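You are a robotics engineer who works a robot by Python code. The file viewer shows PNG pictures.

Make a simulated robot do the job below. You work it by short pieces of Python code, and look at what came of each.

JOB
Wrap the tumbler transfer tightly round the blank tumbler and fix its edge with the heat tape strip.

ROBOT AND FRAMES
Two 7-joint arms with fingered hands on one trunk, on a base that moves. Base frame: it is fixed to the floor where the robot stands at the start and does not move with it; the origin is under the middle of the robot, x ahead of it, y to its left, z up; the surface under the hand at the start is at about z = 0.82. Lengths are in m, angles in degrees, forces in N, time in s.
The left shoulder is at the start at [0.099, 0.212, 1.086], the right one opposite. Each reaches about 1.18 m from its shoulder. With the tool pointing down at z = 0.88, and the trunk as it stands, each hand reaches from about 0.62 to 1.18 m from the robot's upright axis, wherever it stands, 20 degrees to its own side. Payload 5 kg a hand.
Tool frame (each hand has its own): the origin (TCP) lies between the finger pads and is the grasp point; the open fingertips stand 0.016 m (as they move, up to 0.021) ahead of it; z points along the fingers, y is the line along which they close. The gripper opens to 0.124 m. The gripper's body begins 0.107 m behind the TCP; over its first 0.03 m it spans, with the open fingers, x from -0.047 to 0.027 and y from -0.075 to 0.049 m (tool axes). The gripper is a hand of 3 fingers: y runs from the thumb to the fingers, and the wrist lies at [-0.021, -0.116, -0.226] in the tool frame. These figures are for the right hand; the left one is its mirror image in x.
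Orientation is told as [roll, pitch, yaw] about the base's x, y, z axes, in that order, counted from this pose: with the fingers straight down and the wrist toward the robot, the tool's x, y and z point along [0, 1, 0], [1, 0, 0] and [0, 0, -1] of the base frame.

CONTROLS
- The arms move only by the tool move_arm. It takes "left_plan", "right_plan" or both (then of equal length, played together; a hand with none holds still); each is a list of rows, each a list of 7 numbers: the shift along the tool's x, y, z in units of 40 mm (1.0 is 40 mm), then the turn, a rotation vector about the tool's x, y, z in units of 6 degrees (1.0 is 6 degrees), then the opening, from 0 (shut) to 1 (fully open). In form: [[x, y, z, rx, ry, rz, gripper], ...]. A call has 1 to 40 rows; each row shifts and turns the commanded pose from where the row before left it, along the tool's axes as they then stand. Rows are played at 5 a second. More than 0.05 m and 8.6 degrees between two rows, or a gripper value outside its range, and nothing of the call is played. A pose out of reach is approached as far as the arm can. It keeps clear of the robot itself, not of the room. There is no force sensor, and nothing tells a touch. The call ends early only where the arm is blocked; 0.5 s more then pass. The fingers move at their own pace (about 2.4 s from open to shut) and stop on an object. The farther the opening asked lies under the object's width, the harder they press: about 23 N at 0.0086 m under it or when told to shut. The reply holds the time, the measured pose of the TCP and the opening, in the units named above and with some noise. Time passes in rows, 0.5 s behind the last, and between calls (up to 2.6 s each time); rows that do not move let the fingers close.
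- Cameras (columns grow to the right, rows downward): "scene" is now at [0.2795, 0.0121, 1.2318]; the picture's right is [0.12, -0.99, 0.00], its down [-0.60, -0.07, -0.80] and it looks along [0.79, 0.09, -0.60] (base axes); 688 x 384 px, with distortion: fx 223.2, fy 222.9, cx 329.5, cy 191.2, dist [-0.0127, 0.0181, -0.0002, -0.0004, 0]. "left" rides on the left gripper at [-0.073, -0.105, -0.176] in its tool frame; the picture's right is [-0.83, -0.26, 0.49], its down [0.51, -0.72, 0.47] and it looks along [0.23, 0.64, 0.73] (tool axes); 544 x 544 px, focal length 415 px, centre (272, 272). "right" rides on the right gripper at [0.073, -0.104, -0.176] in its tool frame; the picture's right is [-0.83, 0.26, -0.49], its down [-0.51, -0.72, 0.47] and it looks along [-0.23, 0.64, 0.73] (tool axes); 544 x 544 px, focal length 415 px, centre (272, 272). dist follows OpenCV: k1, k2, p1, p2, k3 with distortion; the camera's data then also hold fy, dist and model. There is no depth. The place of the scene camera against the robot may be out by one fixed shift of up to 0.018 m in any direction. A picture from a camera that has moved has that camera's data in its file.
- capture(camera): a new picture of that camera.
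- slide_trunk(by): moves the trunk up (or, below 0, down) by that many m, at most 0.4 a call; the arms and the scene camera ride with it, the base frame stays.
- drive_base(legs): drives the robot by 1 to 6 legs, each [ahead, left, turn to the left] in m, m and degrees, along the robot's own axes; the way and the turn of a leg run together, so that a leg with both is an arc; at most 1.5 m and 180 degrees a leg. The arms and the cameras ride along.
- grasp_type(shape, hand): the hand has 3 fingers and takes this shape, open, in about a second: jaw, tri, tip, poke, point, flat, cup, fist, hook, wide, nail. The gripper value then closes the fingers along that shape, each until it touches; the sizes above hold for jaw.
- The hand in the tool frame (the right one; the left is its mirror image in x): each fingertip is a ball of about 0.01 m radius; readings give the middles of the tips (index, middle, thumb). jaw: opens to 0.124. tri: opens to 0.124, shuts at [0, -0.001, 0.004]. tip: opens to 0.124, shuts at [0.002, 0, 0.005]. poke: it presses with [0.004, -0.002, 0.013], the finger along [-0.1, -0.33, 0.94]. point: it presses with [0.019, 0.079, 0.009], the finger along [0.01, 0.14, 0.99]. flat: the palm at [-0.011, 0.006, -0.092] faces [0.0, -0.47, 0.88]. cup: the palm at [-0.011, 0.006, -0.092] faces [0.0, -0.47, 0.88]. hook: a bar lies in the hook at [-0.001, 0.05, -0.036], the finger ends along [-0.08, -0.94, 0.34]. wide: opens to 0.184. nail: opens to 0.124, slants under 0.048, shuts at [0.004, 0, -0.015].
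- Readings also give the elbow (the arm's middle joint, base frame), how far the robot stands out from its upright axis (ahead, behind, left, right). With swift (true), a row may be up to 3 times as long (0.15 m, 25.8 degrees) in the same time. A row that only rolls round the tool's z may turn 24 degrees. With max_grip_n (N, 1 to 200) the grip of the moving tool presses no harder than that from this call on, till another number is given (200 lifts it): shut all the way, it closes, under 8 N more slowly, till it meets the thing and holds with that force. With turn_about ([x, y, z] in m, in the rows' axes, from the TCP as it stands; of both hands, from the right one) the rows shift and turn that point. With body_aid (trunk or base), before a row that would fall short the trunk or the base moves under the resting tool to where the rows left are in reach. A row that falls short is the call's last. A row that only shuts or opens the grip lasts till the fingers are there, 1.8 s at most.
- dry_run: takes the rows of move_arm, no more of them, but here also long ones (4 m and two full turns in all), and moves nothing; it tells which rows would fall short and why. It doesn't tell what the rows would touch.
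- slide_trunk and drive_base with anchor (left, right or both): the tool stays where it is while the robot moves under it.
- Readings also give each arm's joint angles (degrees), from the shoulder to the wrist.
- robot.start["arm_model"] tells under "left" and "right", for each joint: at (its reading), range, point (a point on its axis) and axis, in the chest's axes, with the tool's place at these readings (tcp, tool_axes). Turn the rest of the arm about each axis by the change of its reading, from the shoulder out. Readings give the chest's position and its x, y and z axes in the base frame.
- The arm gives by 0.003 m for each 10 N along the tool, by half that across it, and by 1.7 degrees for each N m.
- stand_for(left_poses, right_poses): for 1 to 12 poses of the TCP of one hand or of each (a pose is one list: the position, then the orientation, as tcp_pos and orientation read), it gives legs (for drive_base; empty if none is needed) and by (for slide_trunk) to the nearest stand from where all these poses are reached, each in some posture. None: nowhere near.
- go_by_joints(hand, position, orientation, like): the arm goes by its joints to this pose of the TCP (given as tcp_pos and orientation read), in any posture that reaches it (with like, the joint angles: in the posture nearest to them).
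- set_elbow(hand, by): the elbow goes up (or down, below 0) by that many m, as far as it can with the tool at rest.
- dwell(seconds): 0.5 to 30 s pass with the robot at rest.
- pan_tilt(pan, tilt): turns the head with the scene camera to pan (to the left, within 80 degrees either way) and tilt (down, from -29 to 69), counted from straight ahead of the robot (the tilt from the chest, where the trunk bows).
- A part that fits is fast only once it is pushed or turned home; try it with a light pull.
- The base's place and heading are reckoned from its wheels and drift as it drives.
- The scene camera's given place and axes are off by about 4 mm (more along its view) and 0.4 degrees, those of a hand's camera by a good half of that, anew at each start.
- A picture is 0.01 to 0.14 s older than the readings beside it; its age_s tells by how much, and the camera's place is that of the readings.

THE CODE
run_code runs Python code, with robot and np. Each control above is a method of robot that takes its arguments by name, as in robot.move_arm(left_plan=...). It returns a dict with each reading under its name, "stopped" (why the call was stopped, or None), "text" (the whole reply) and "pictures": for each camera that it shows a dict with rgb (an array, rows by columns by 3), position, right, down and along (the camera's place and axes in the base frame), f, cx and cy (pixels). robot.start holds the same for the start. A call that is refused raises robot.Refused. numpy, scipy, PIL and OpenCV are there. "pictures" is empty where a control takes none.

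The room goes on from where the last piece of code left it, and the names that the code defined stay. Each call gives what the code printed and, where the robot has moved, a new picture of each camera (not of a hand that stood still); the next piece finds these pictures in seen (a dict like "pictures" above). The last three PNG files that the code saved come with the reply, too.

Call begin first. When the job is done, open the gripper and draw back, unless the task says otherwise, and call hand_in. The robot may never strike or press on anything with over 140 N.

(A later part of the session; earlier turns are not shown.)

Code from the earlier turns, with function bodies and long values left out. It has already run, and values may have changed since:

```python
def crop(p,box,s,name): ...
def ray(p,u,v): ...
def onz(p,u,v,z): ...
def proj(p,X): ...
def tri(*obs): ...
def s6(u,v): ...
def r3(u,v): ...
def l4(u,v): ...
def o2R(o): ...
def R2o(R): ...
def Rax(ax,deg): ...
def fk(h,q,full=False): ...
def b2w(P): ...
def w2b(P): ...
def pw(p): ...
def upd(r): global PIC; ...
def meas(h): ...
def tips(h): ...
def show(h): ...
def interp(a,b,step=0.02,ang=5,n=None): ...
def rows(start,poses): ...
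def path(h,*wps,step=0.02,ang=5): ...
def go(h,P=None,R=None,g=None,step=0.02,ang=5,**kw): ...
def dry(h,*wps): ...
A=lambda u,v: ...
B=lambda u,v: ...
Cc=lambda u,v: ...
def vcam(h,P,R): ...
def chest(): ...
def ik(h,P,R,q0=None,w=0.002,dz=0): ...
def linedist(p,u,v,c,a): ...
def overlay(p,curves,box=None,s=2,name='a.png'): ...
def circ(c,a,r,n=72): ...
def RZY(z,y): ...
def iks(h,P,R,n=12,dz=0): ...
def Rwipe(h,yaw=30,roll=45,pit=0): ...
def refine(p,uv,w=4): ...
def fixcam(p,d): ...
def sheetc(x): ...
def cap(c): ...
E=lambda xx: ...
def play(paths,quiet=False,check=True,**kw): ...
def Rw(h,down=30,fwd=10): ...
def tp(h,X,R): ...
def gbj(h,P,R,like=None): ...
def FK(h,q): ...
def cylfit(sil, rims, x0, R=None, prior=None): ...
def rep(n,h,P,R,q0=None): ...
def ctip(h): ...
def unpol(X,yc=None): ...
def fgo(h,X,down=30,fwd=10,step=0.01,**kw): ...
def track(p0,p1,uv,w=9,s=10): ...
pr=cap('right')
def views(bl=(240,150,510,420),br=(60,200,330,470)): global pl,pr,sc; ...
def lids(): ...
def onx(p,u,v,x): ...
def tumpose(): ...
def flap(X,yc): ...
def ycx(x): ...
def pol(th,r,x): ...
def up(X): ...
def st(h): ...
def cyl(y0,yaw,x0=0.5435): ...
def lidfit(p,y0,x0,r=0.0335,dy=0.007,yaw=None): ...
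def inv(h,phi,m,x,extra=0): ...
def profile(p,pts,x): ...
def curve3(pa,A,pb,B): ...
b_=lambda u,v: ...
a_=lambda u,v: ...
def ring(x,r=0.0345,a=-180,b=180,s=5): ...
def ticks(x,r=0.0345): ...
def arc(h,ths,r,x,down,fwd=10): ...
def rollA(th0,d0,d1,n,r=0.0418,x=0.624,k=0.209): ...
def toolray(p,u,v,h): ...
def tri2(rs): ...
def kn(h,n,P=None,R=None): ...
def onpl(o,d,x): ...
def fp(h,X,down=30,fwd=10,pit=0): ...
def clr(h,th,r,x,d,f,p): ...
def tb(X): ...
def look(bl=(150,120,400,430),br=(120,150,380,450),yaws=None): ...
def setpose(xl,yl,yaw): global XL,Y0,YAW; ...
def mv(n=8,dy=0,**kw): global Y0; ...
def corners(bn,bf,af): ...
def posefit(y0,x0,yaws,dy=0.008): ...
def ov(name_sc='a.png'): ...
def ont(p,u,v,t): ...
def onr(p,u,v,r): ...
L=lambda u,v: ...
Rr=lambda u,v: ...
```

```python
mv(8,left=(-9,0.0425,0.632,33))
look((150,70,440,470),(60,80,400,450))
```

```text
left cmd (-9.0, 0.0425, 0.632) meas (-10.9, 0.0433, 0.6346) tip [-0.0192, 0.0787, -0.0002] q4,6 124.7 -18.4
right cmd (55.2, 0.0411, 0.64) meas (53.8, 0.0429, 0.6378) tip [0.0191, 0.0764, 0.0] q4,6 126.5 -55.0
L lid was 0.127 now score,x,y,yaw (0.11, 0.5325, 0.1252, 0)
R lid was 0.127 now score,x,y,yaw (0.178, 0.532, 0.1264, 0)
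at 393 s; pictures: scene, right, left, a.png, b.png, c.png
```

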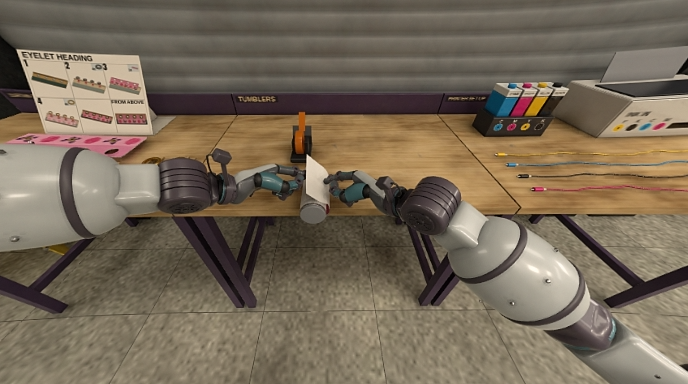

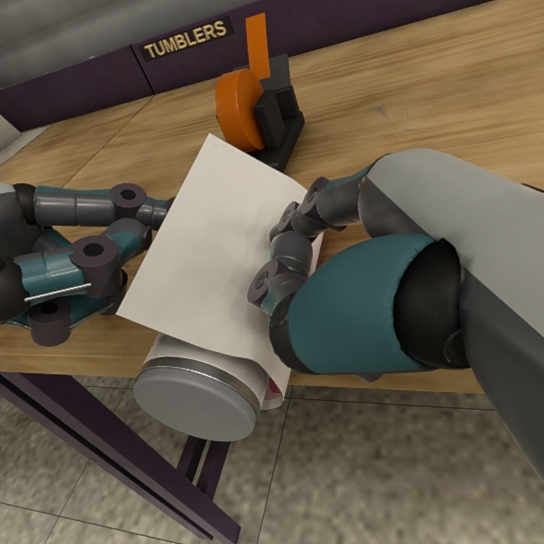

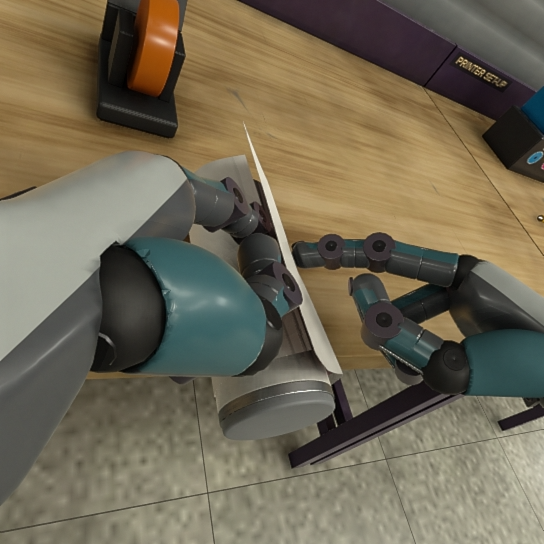

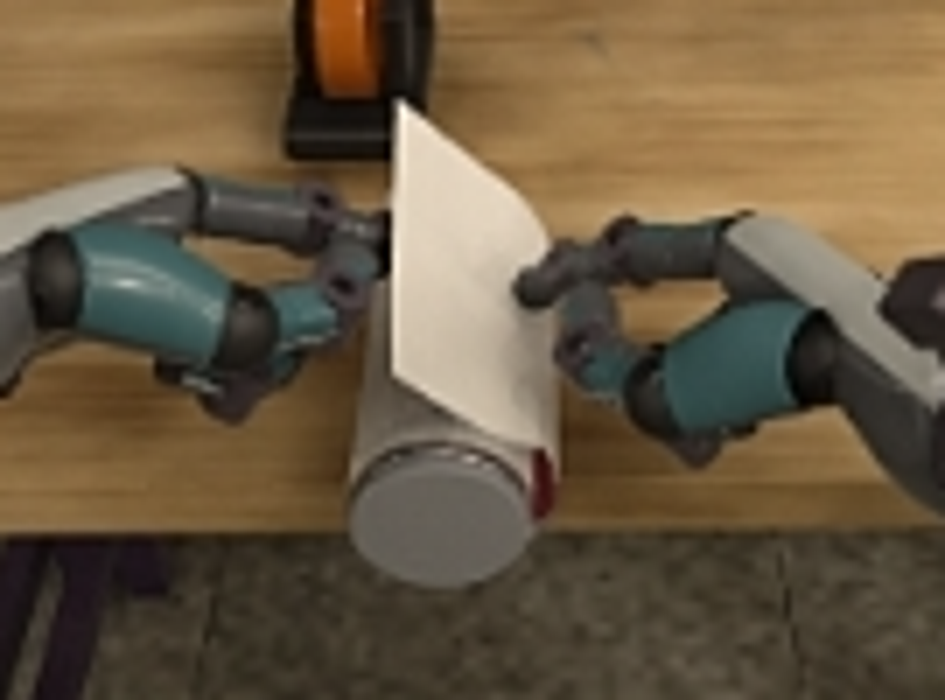

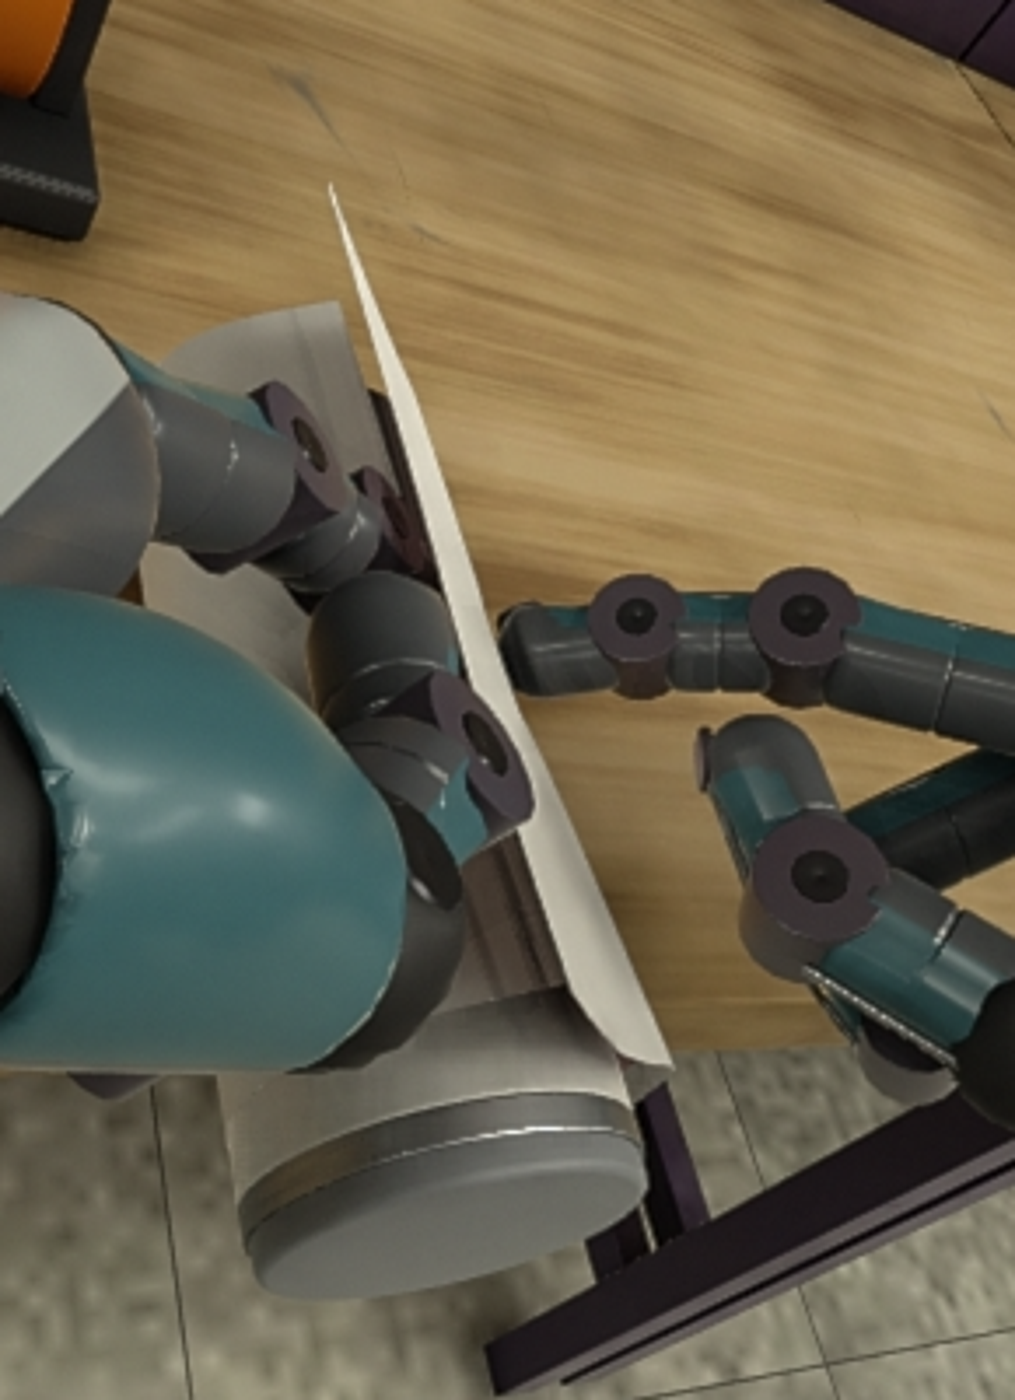

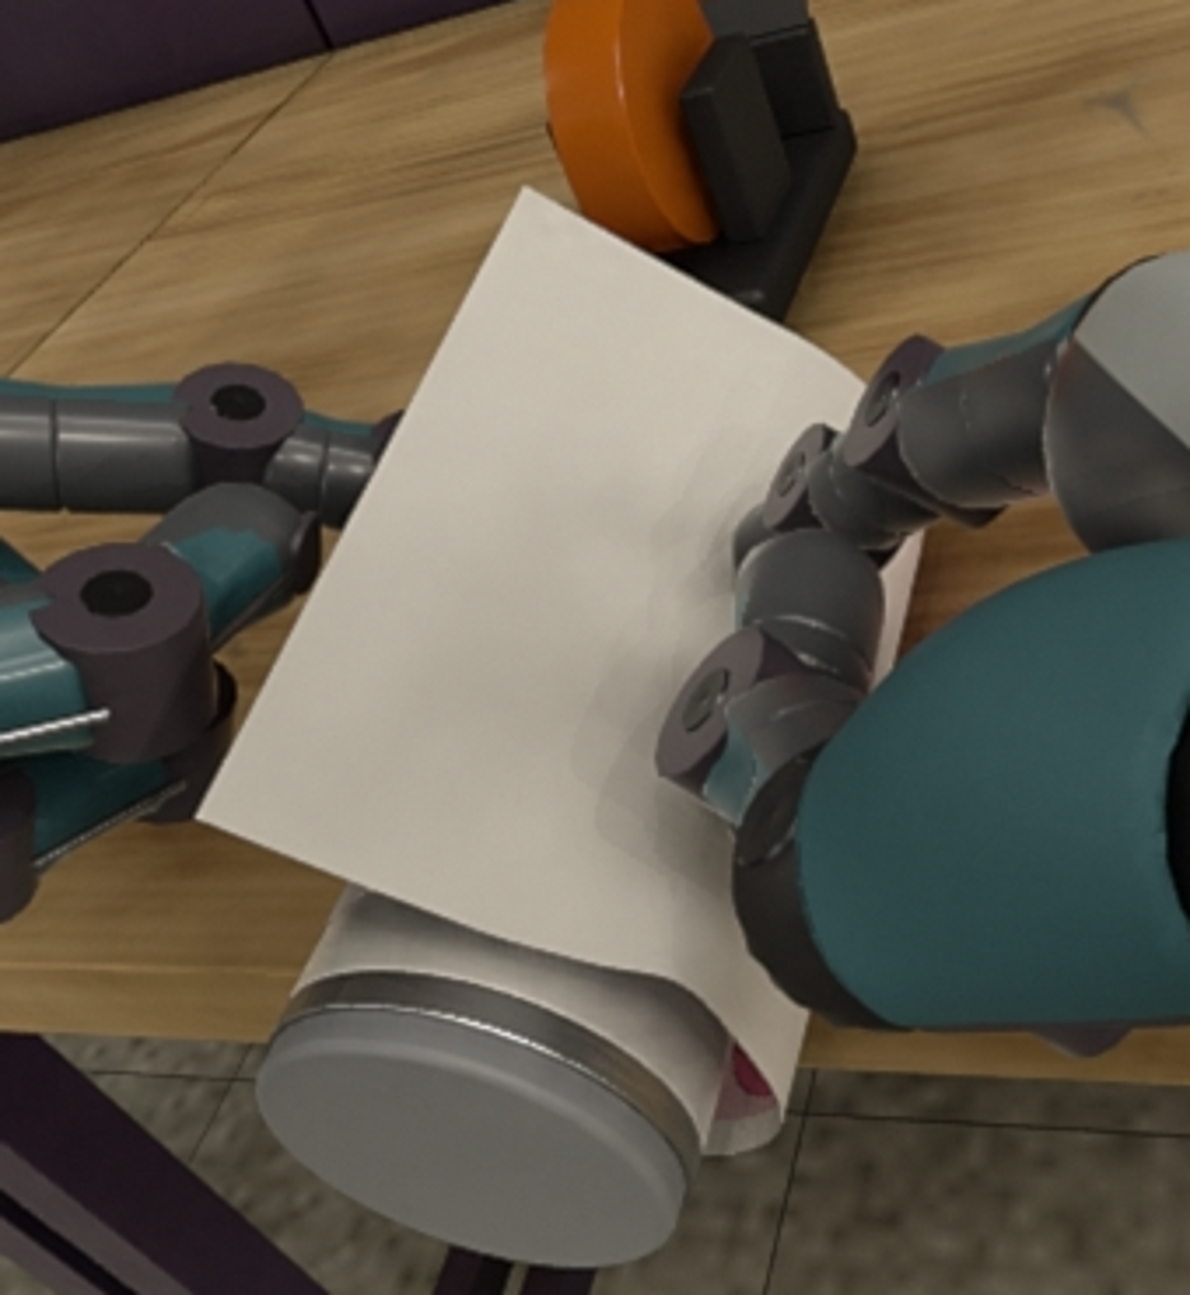

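```python
setpose(0.5325,0.126,0);st('left');st('right')
for t in [0.025,0.028]: print('Anear',tb(ont(*L(565,985),t)),' Afar',tb(ont(*L(339,301),t+0.16)))
tA=up(ctip('left'))[0]
mv(10,left=(tA+0.209*(22-33),0.042,0.632,22,-4),right=(38,0.0418,0.644,34))
look((150,70,440,470),(60,80,400,450))
```

```text
left cmd (-10.3, 0.0427, 0.632) meas (-12.2, 0.0435, 0.6346) tip [-0.0192, 0.0787, -0.0002] q4,6 124.7 -18.4
right cmd (54.4, 0.0403, 0.64) meas (53.0, 0.042, 0.6378) tip [0.0191, 0.0764, 0.0] q4,6 126.5 -55.0
Anear th 3.4 r 0.0444 t 0.0250 | flat(B) -4.0 flat(A) 10.8  Afar th -2.3 r 0.0420 t 0.1850 | flat(B) -7.3 flat(A) 2.8
Anear th 11.5 r 0.0387 t 0.0280 | flat(B) 9.3 flat(A) 13.7  Afar th -0.0 r 0.0399 t 0.1880 | flat(B) -3.1 flat(A) 3.1
left cmd (-12.6, 0.042, 0.632) meas (-16.0, 0.0442, 0.6325) tip [-0.0187, 0.078, -0.0007] q4,6 122.4 -7.6
right cmd (38.0, 0.0418, 0.644) meas (40.2, 0.0439, 0.6438) tip [0.0189, 0.0771, -0.0009] q4,6 125.5 -50.1
L lid was 0.126 now score,x,y,yaw (0.19, 0.53, 0.1254, 0)
R lid was 0.126 now score,x,y,yaw (0.168, 0.5285, 0.1254, 0)
at 396 s; pictures: scene, right, left, a.png, b.png, c.png
```

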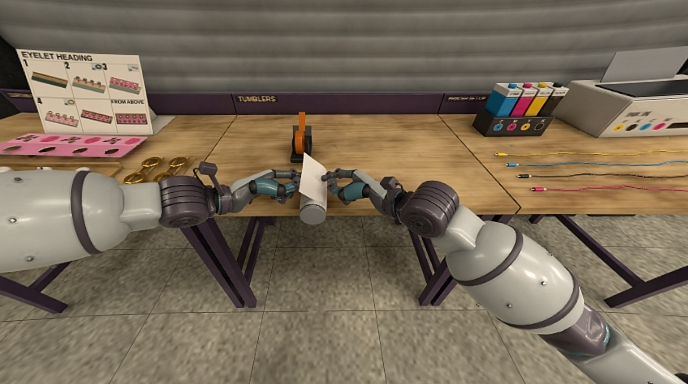

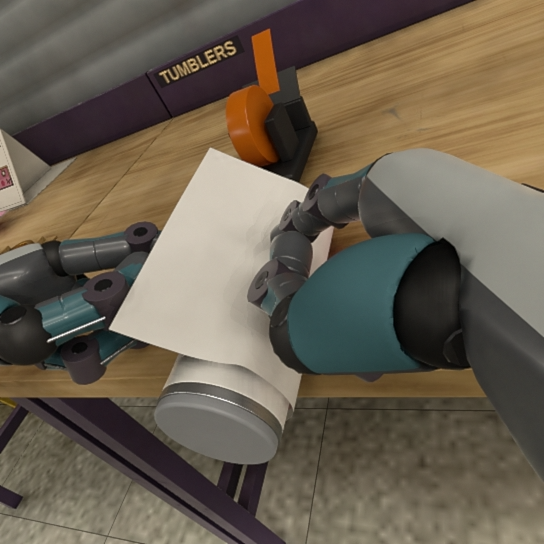

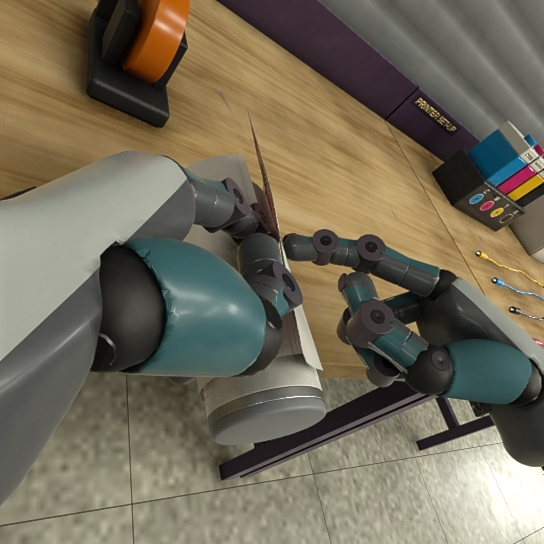

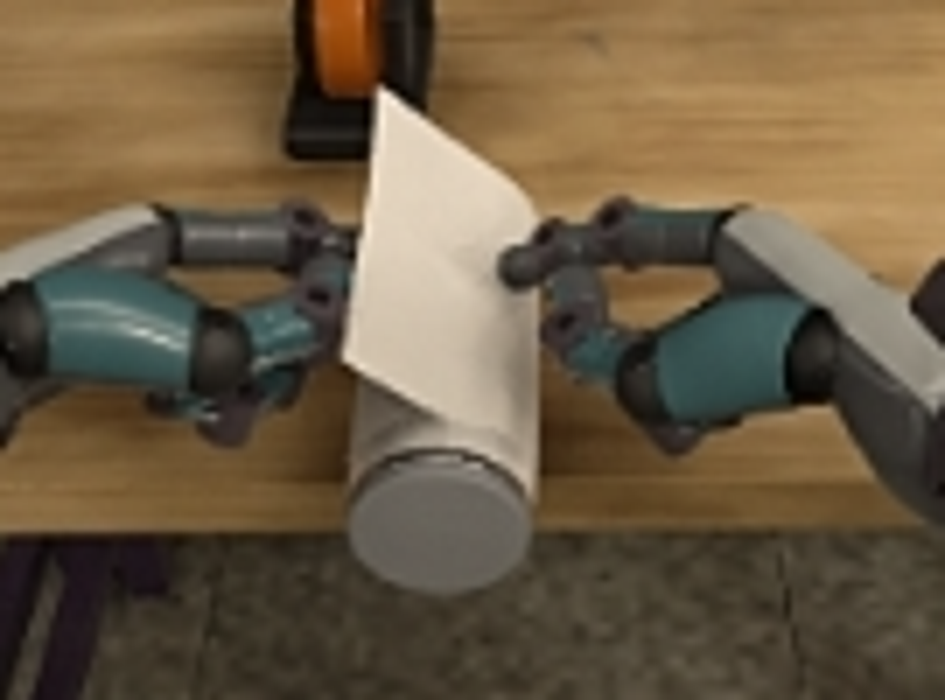

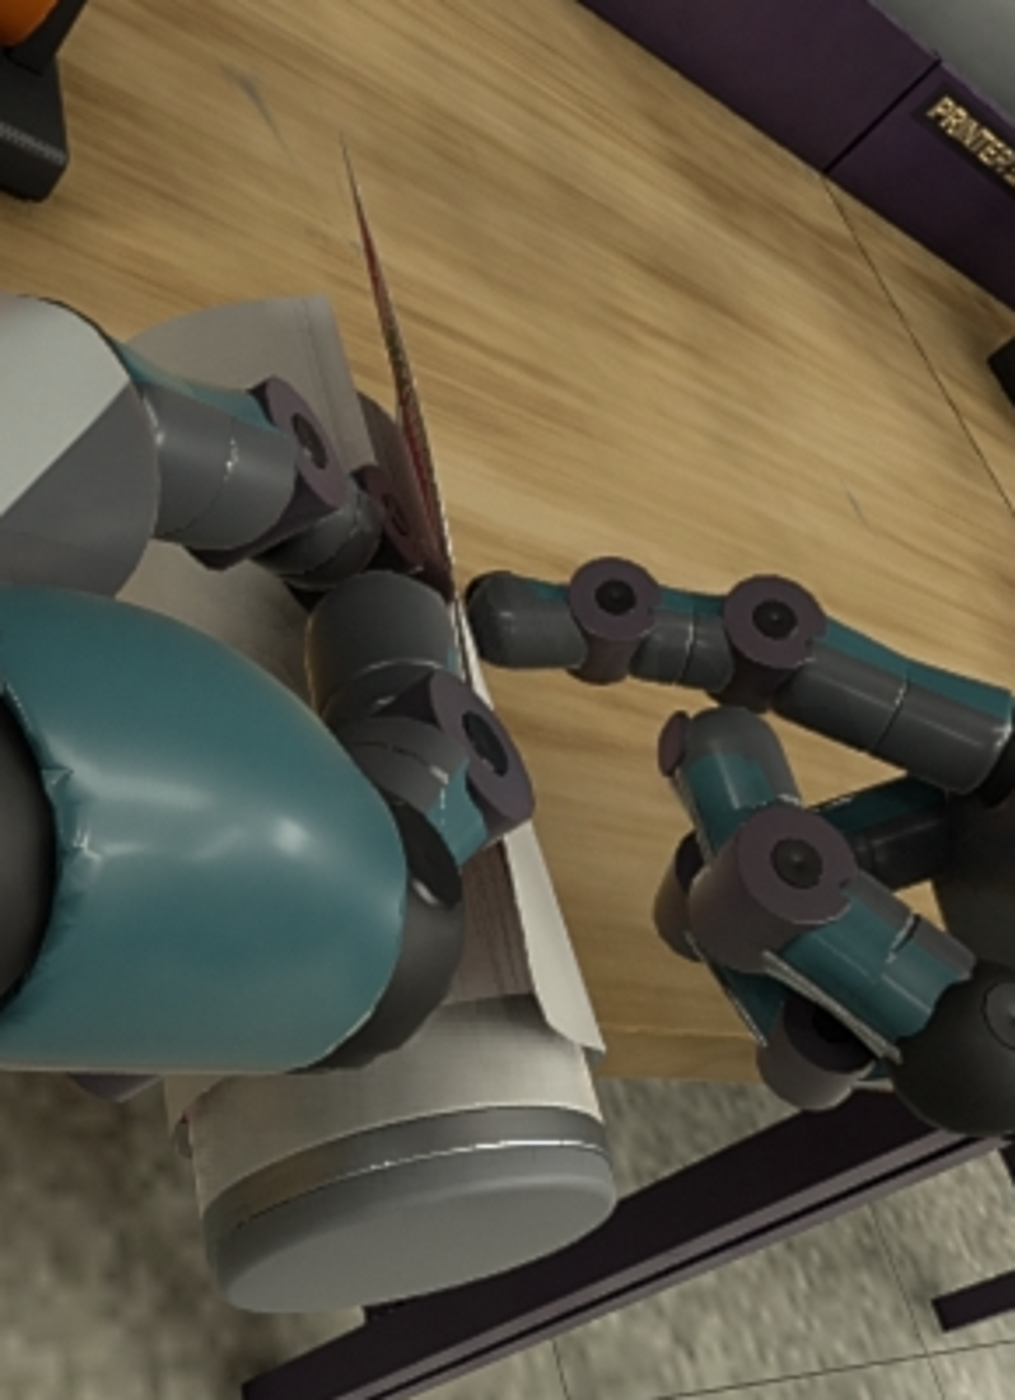

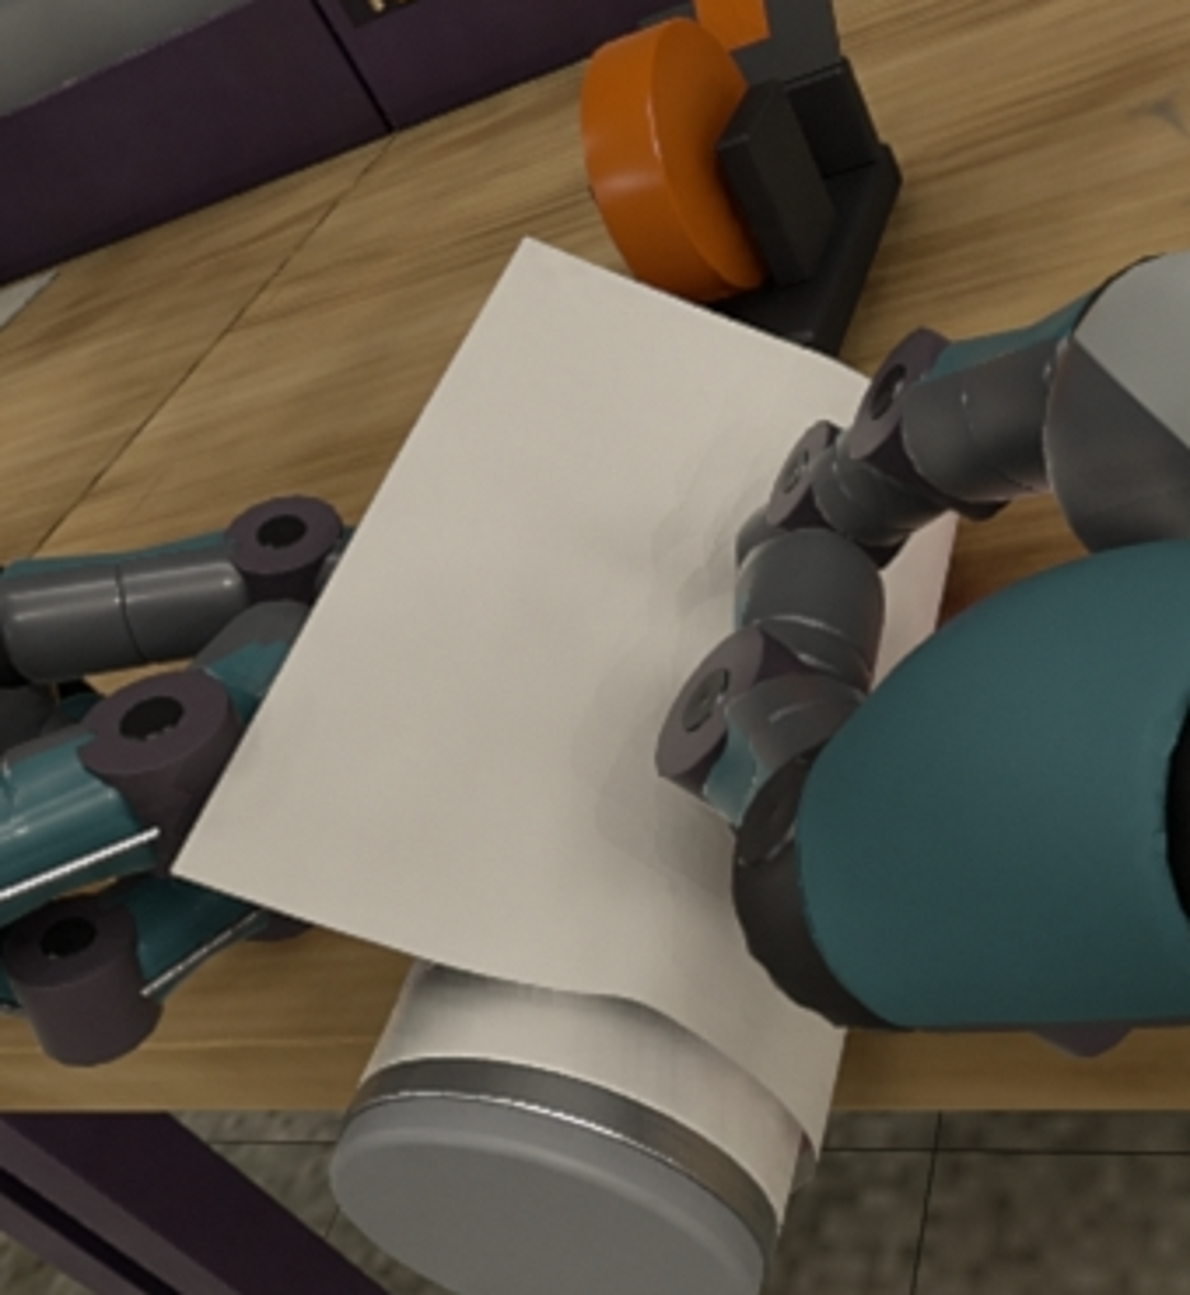

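```python
setpose(0.529,0.1254,0);st('left');st('right')
clr('left',-13,0.042,0.630,5,-8,8);clr('right',14,0.042,0.655,34,2,0)
mv(12,left=(-13,0.042,0.630,6,-8),right=(16,0.0422,0.655,34))
look((150,70,440,470),(60,100,400,490))
```

```text
left cmd (-13.4, 0.0421, 0.632) meas (-16.8, 0.0444, 0.6325) tip [-0.0187, 0.078, -0.0007] q4,6 122.4 -7.6
right cmd (37.3, 0.0414, 0.644) meas (39.6, 0.0436, 0.6438) tip [0.0189, 0.0771, -0.0009] q4,6 125.5 -50.1
left (-13, 0.63, 5, -8, 8) ['PIP th -75.9 r 0.0588 t 0.0593 z0.869', 'thumb th -41.7 r 0.0703 t 0.0674 z0.907']
right (14, 0.655, 34, 2, 0) ['PIP th 62.7 r 0.0691 t 0.0810 z0.886', 'thumb th 29.1 r 0.0699 t 0.0848 z0.916']
left cmd (-13.0, 0.042, 0.63) meas (-15.3, 0.044, 0.63) tip [-0.0195, 0.0771, -0.0001] q4,6 116.7 11.2
right cmd (16.0, 0.0422, 0.655) meas (17.3, 0.0425, 0.654) tip [0.0193, 0.0779, 0.0006] q4,6 124.3 -51.8
L lid was 0.1254 now score,x,y,yaw (0.134, 0.529, 0.122, 0)
R lid was 0.1254 now score,x,y,yaw (0.153, 0.526, 0.1252, 0)
at 399 s; pictures: scene, right, left, a.png, b.png, c.png
```

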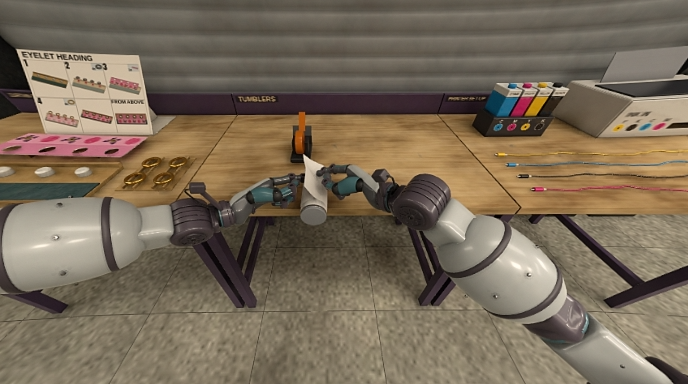

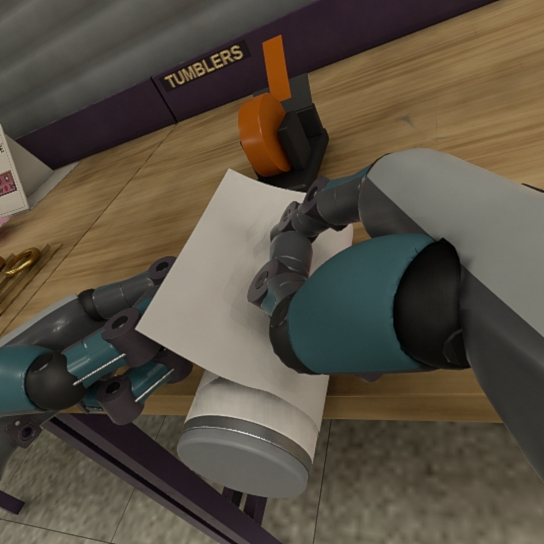

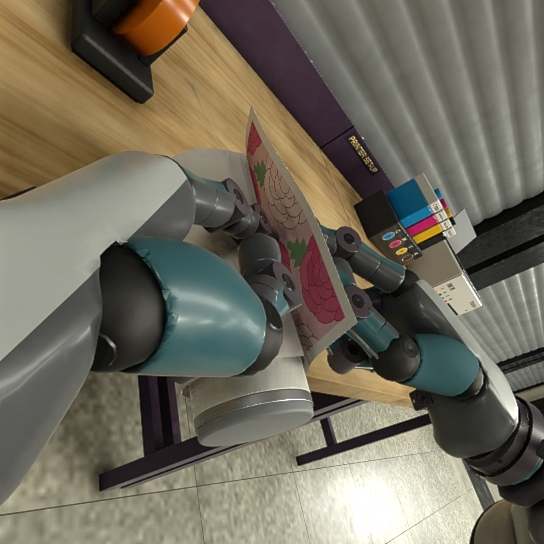

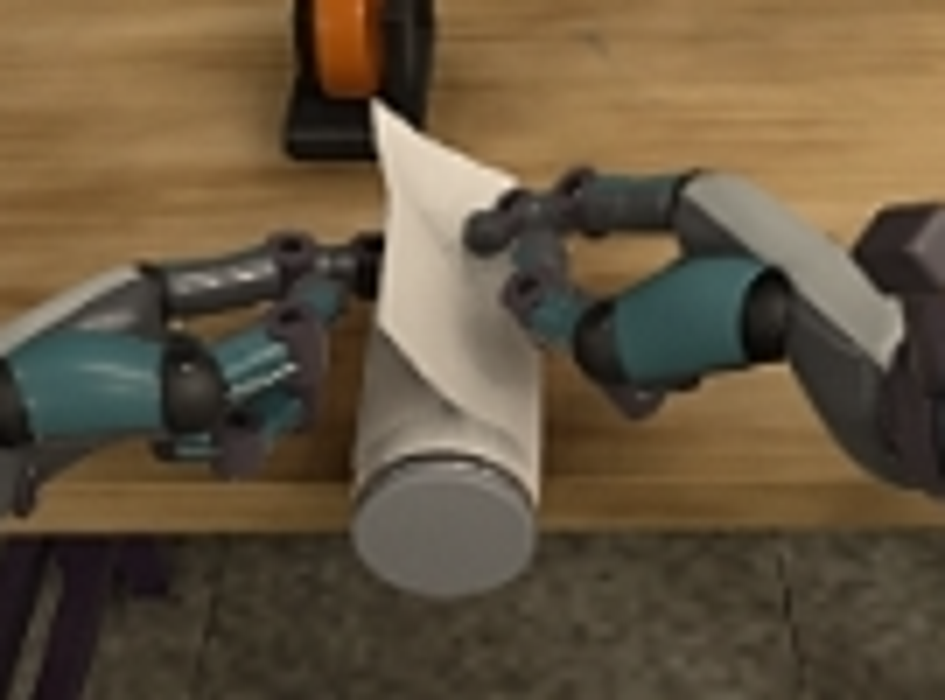

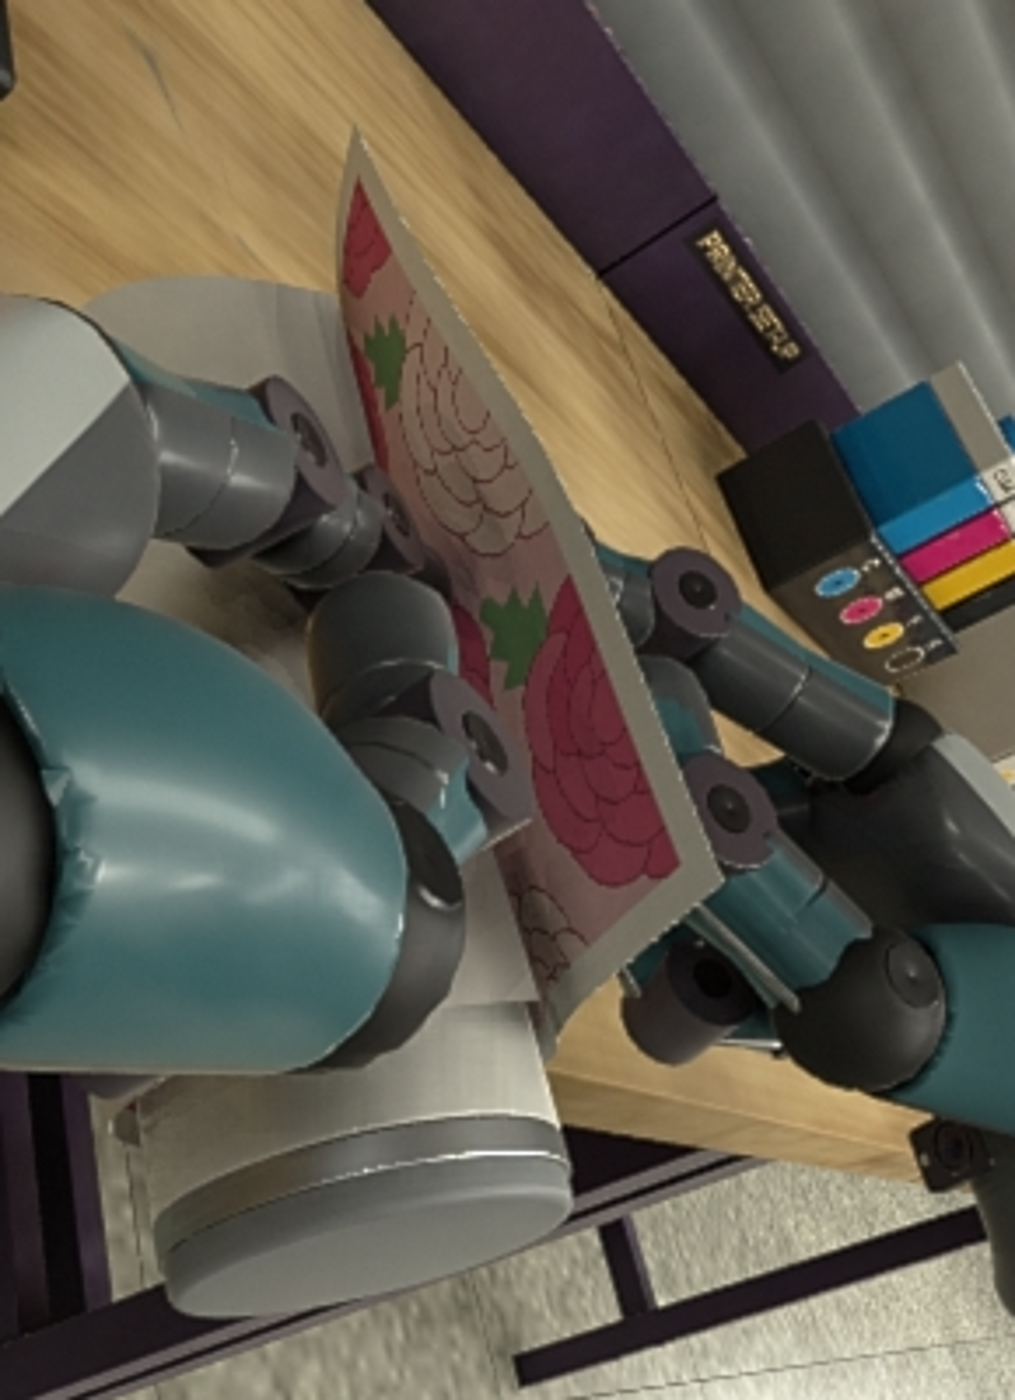

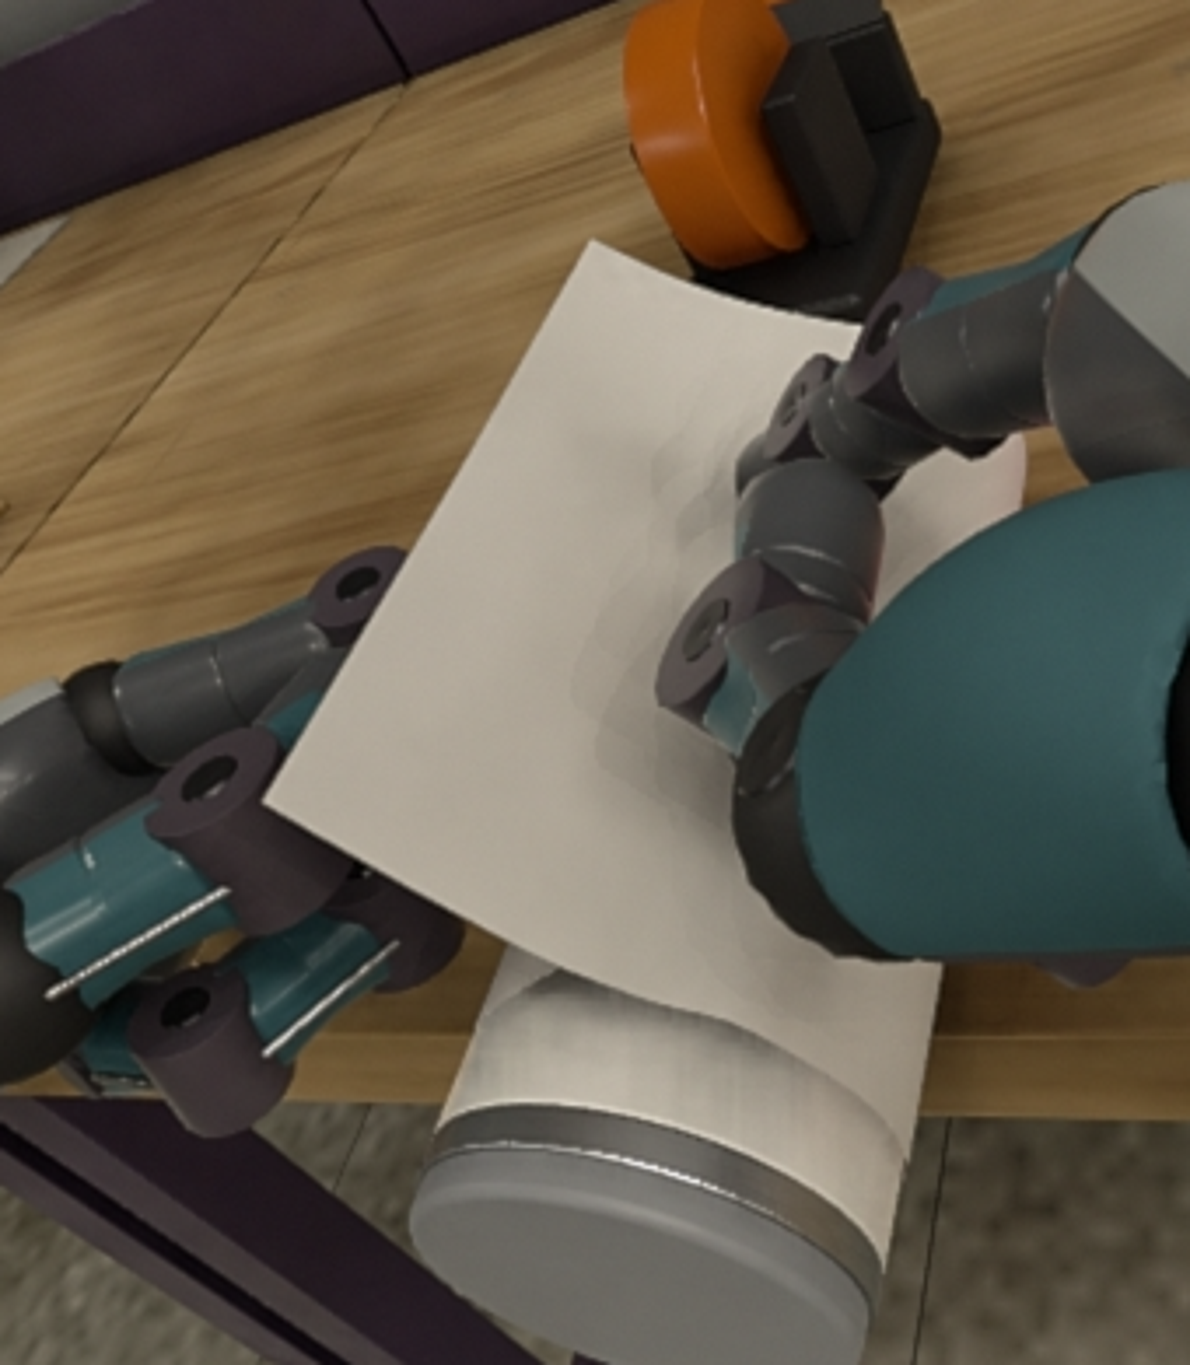

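```python
setpose(0.5275,0.1238,0.5)
Rr=lambda u,v:(pr,60+u/3.5,100+v/3.5)
for n,o in [('Bnear',(L(724,880),Rr(264,801))),('Bfar',(L(356,125),Rr(592,239))),('Anear',(L(541,1000),Rr(563,967)))]:
    X,e=tri(*o);print(n,X,e,tb(X))
for t in [0.188,0.192]: print('Afar',tb(ont(*L(338,293),t)))
print(tb(tips('left')[0]),tb(tips('right')[0]));st('left');st('right')
ov()
```

```text
Bnear [0.5545 0.1449 0.9373] [0.0013, 0.0013] th -14.2 r 0.0851 t 0.0272 | flat(B) -77.3 flat(A) 49.0
Bfar [0.7128 0.1599 0.9251] [0.0018, 0.0018] th -26.1 r 0.0783 t 0.1856 | flat(B) -79.0 flat(A) 26.8
Anear [0.5562 0.1238 0.8957] [0.0016, 0.0016] th 0.3 r 0.0409 t 0.0287 | flat(B) -3.7 flat(A) 4.3
Afar th -3.0 r 0.0439 t 0.1880 | flat(B) -9.9 flat(A) 3.8
Afar th 1.8 r 0.0422 t 0.1920 | flat(B) -3.4 flat(A) 7.0
th -16.2 r 0.0442 t 0.1026 | flat(B) -23.4 flat(A) -8.9 th 16.7 r 0.0424 t 0.1264 | flat(B) 11.3 flat(A) 22.1
left cmd (-13.9, 0.0422, 0.63) meas (-16.2, 0.0442, 0.63) tip [-0.0195, 0.0771, -0.0001] q4,6 116.7 11.2
right cmd (15.4, 0.0421, 0.655) meas (16.7, 0.0424, 0.654) tip [0.0193, 0.0779, 0.0006] q4,6 124.3 -51.8
at 399 s; pictures: a.png, b.png, c.png
```

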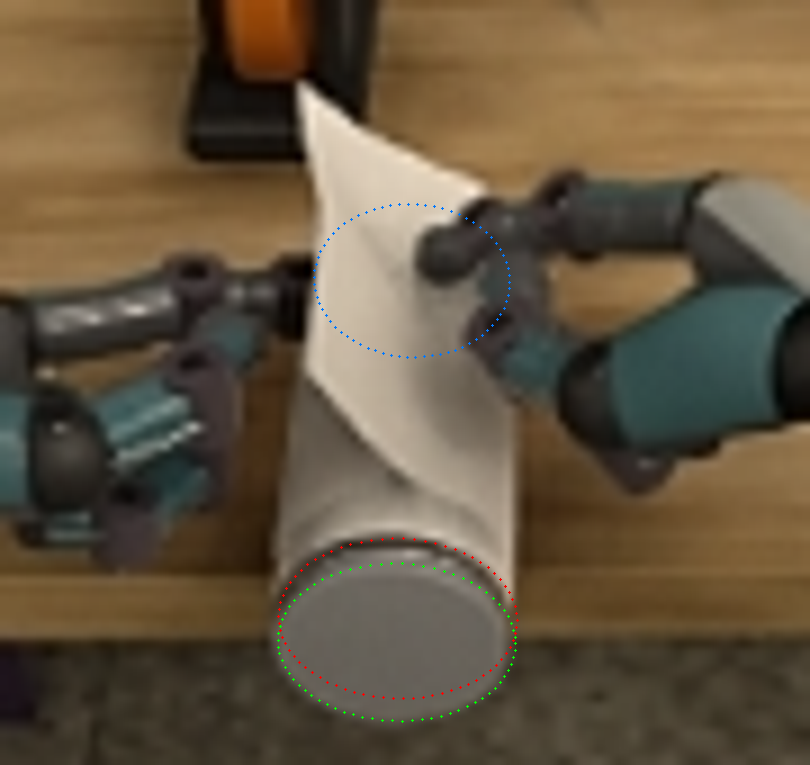

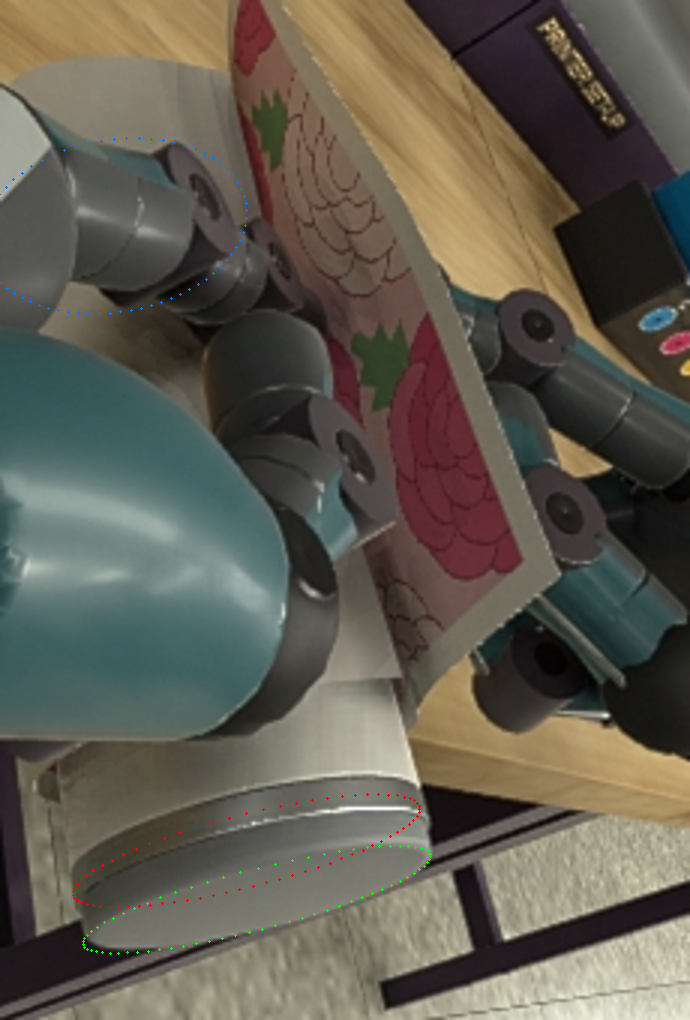

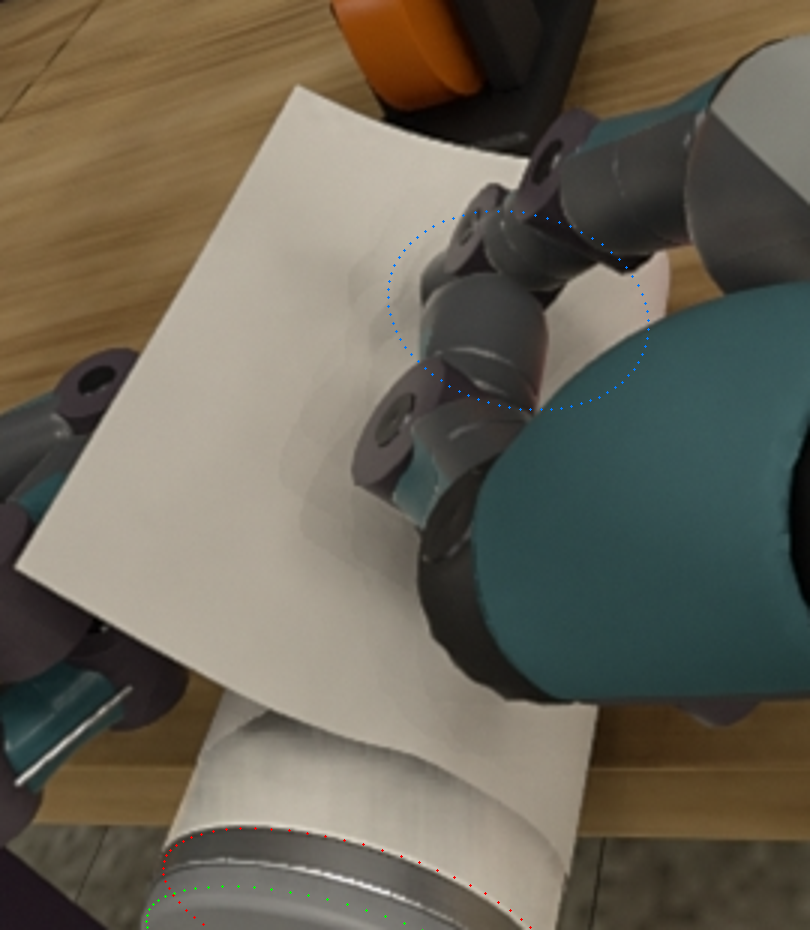

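```python
tA=up(ctip('left'))[0]
thB=[13,10,6,2.5,0,-1,-1];rB=[0.045,0.047,0.0472,0.0462,0.044,0.042,0.0412]
pR=[fp('right',pol(t,r,0.656),34,2,0) for t,r in zip(thB,rB)]
pL=[fp('left',pol(tA+d,0.0418,0.630),6,-8,8) for d in [1,2.2,3,3,3,3,3]]
play({'left':pL,'right':pR},quiet=True)
look((150,70,440,470),(60,100,400,520))
```

```text
left cmd (-10.9, 0.0418, 0.63) meas (-12.8, 0.0427, 0.6319) tip [-0.0176, 0.078, 0.0004] q4,6 117.1 10.6
right cmd (-1.0, 0.0412, 0.656) meas (0.3, 0.0432, 0.6553) tip [0.0193, 0.0779, 0.0006] q4,6 124.3 -52.6
L lid was 0.1238 now score,x,y,yaw (0.114, 0.528, 0.1212, 0.5)
R lid was 0.1238 now score,x,y,yaw (0.134, 0.525, 0.1232, 0.5)
at 400 s; pictures: scene, right, left, a.png, b.png, c.png
```

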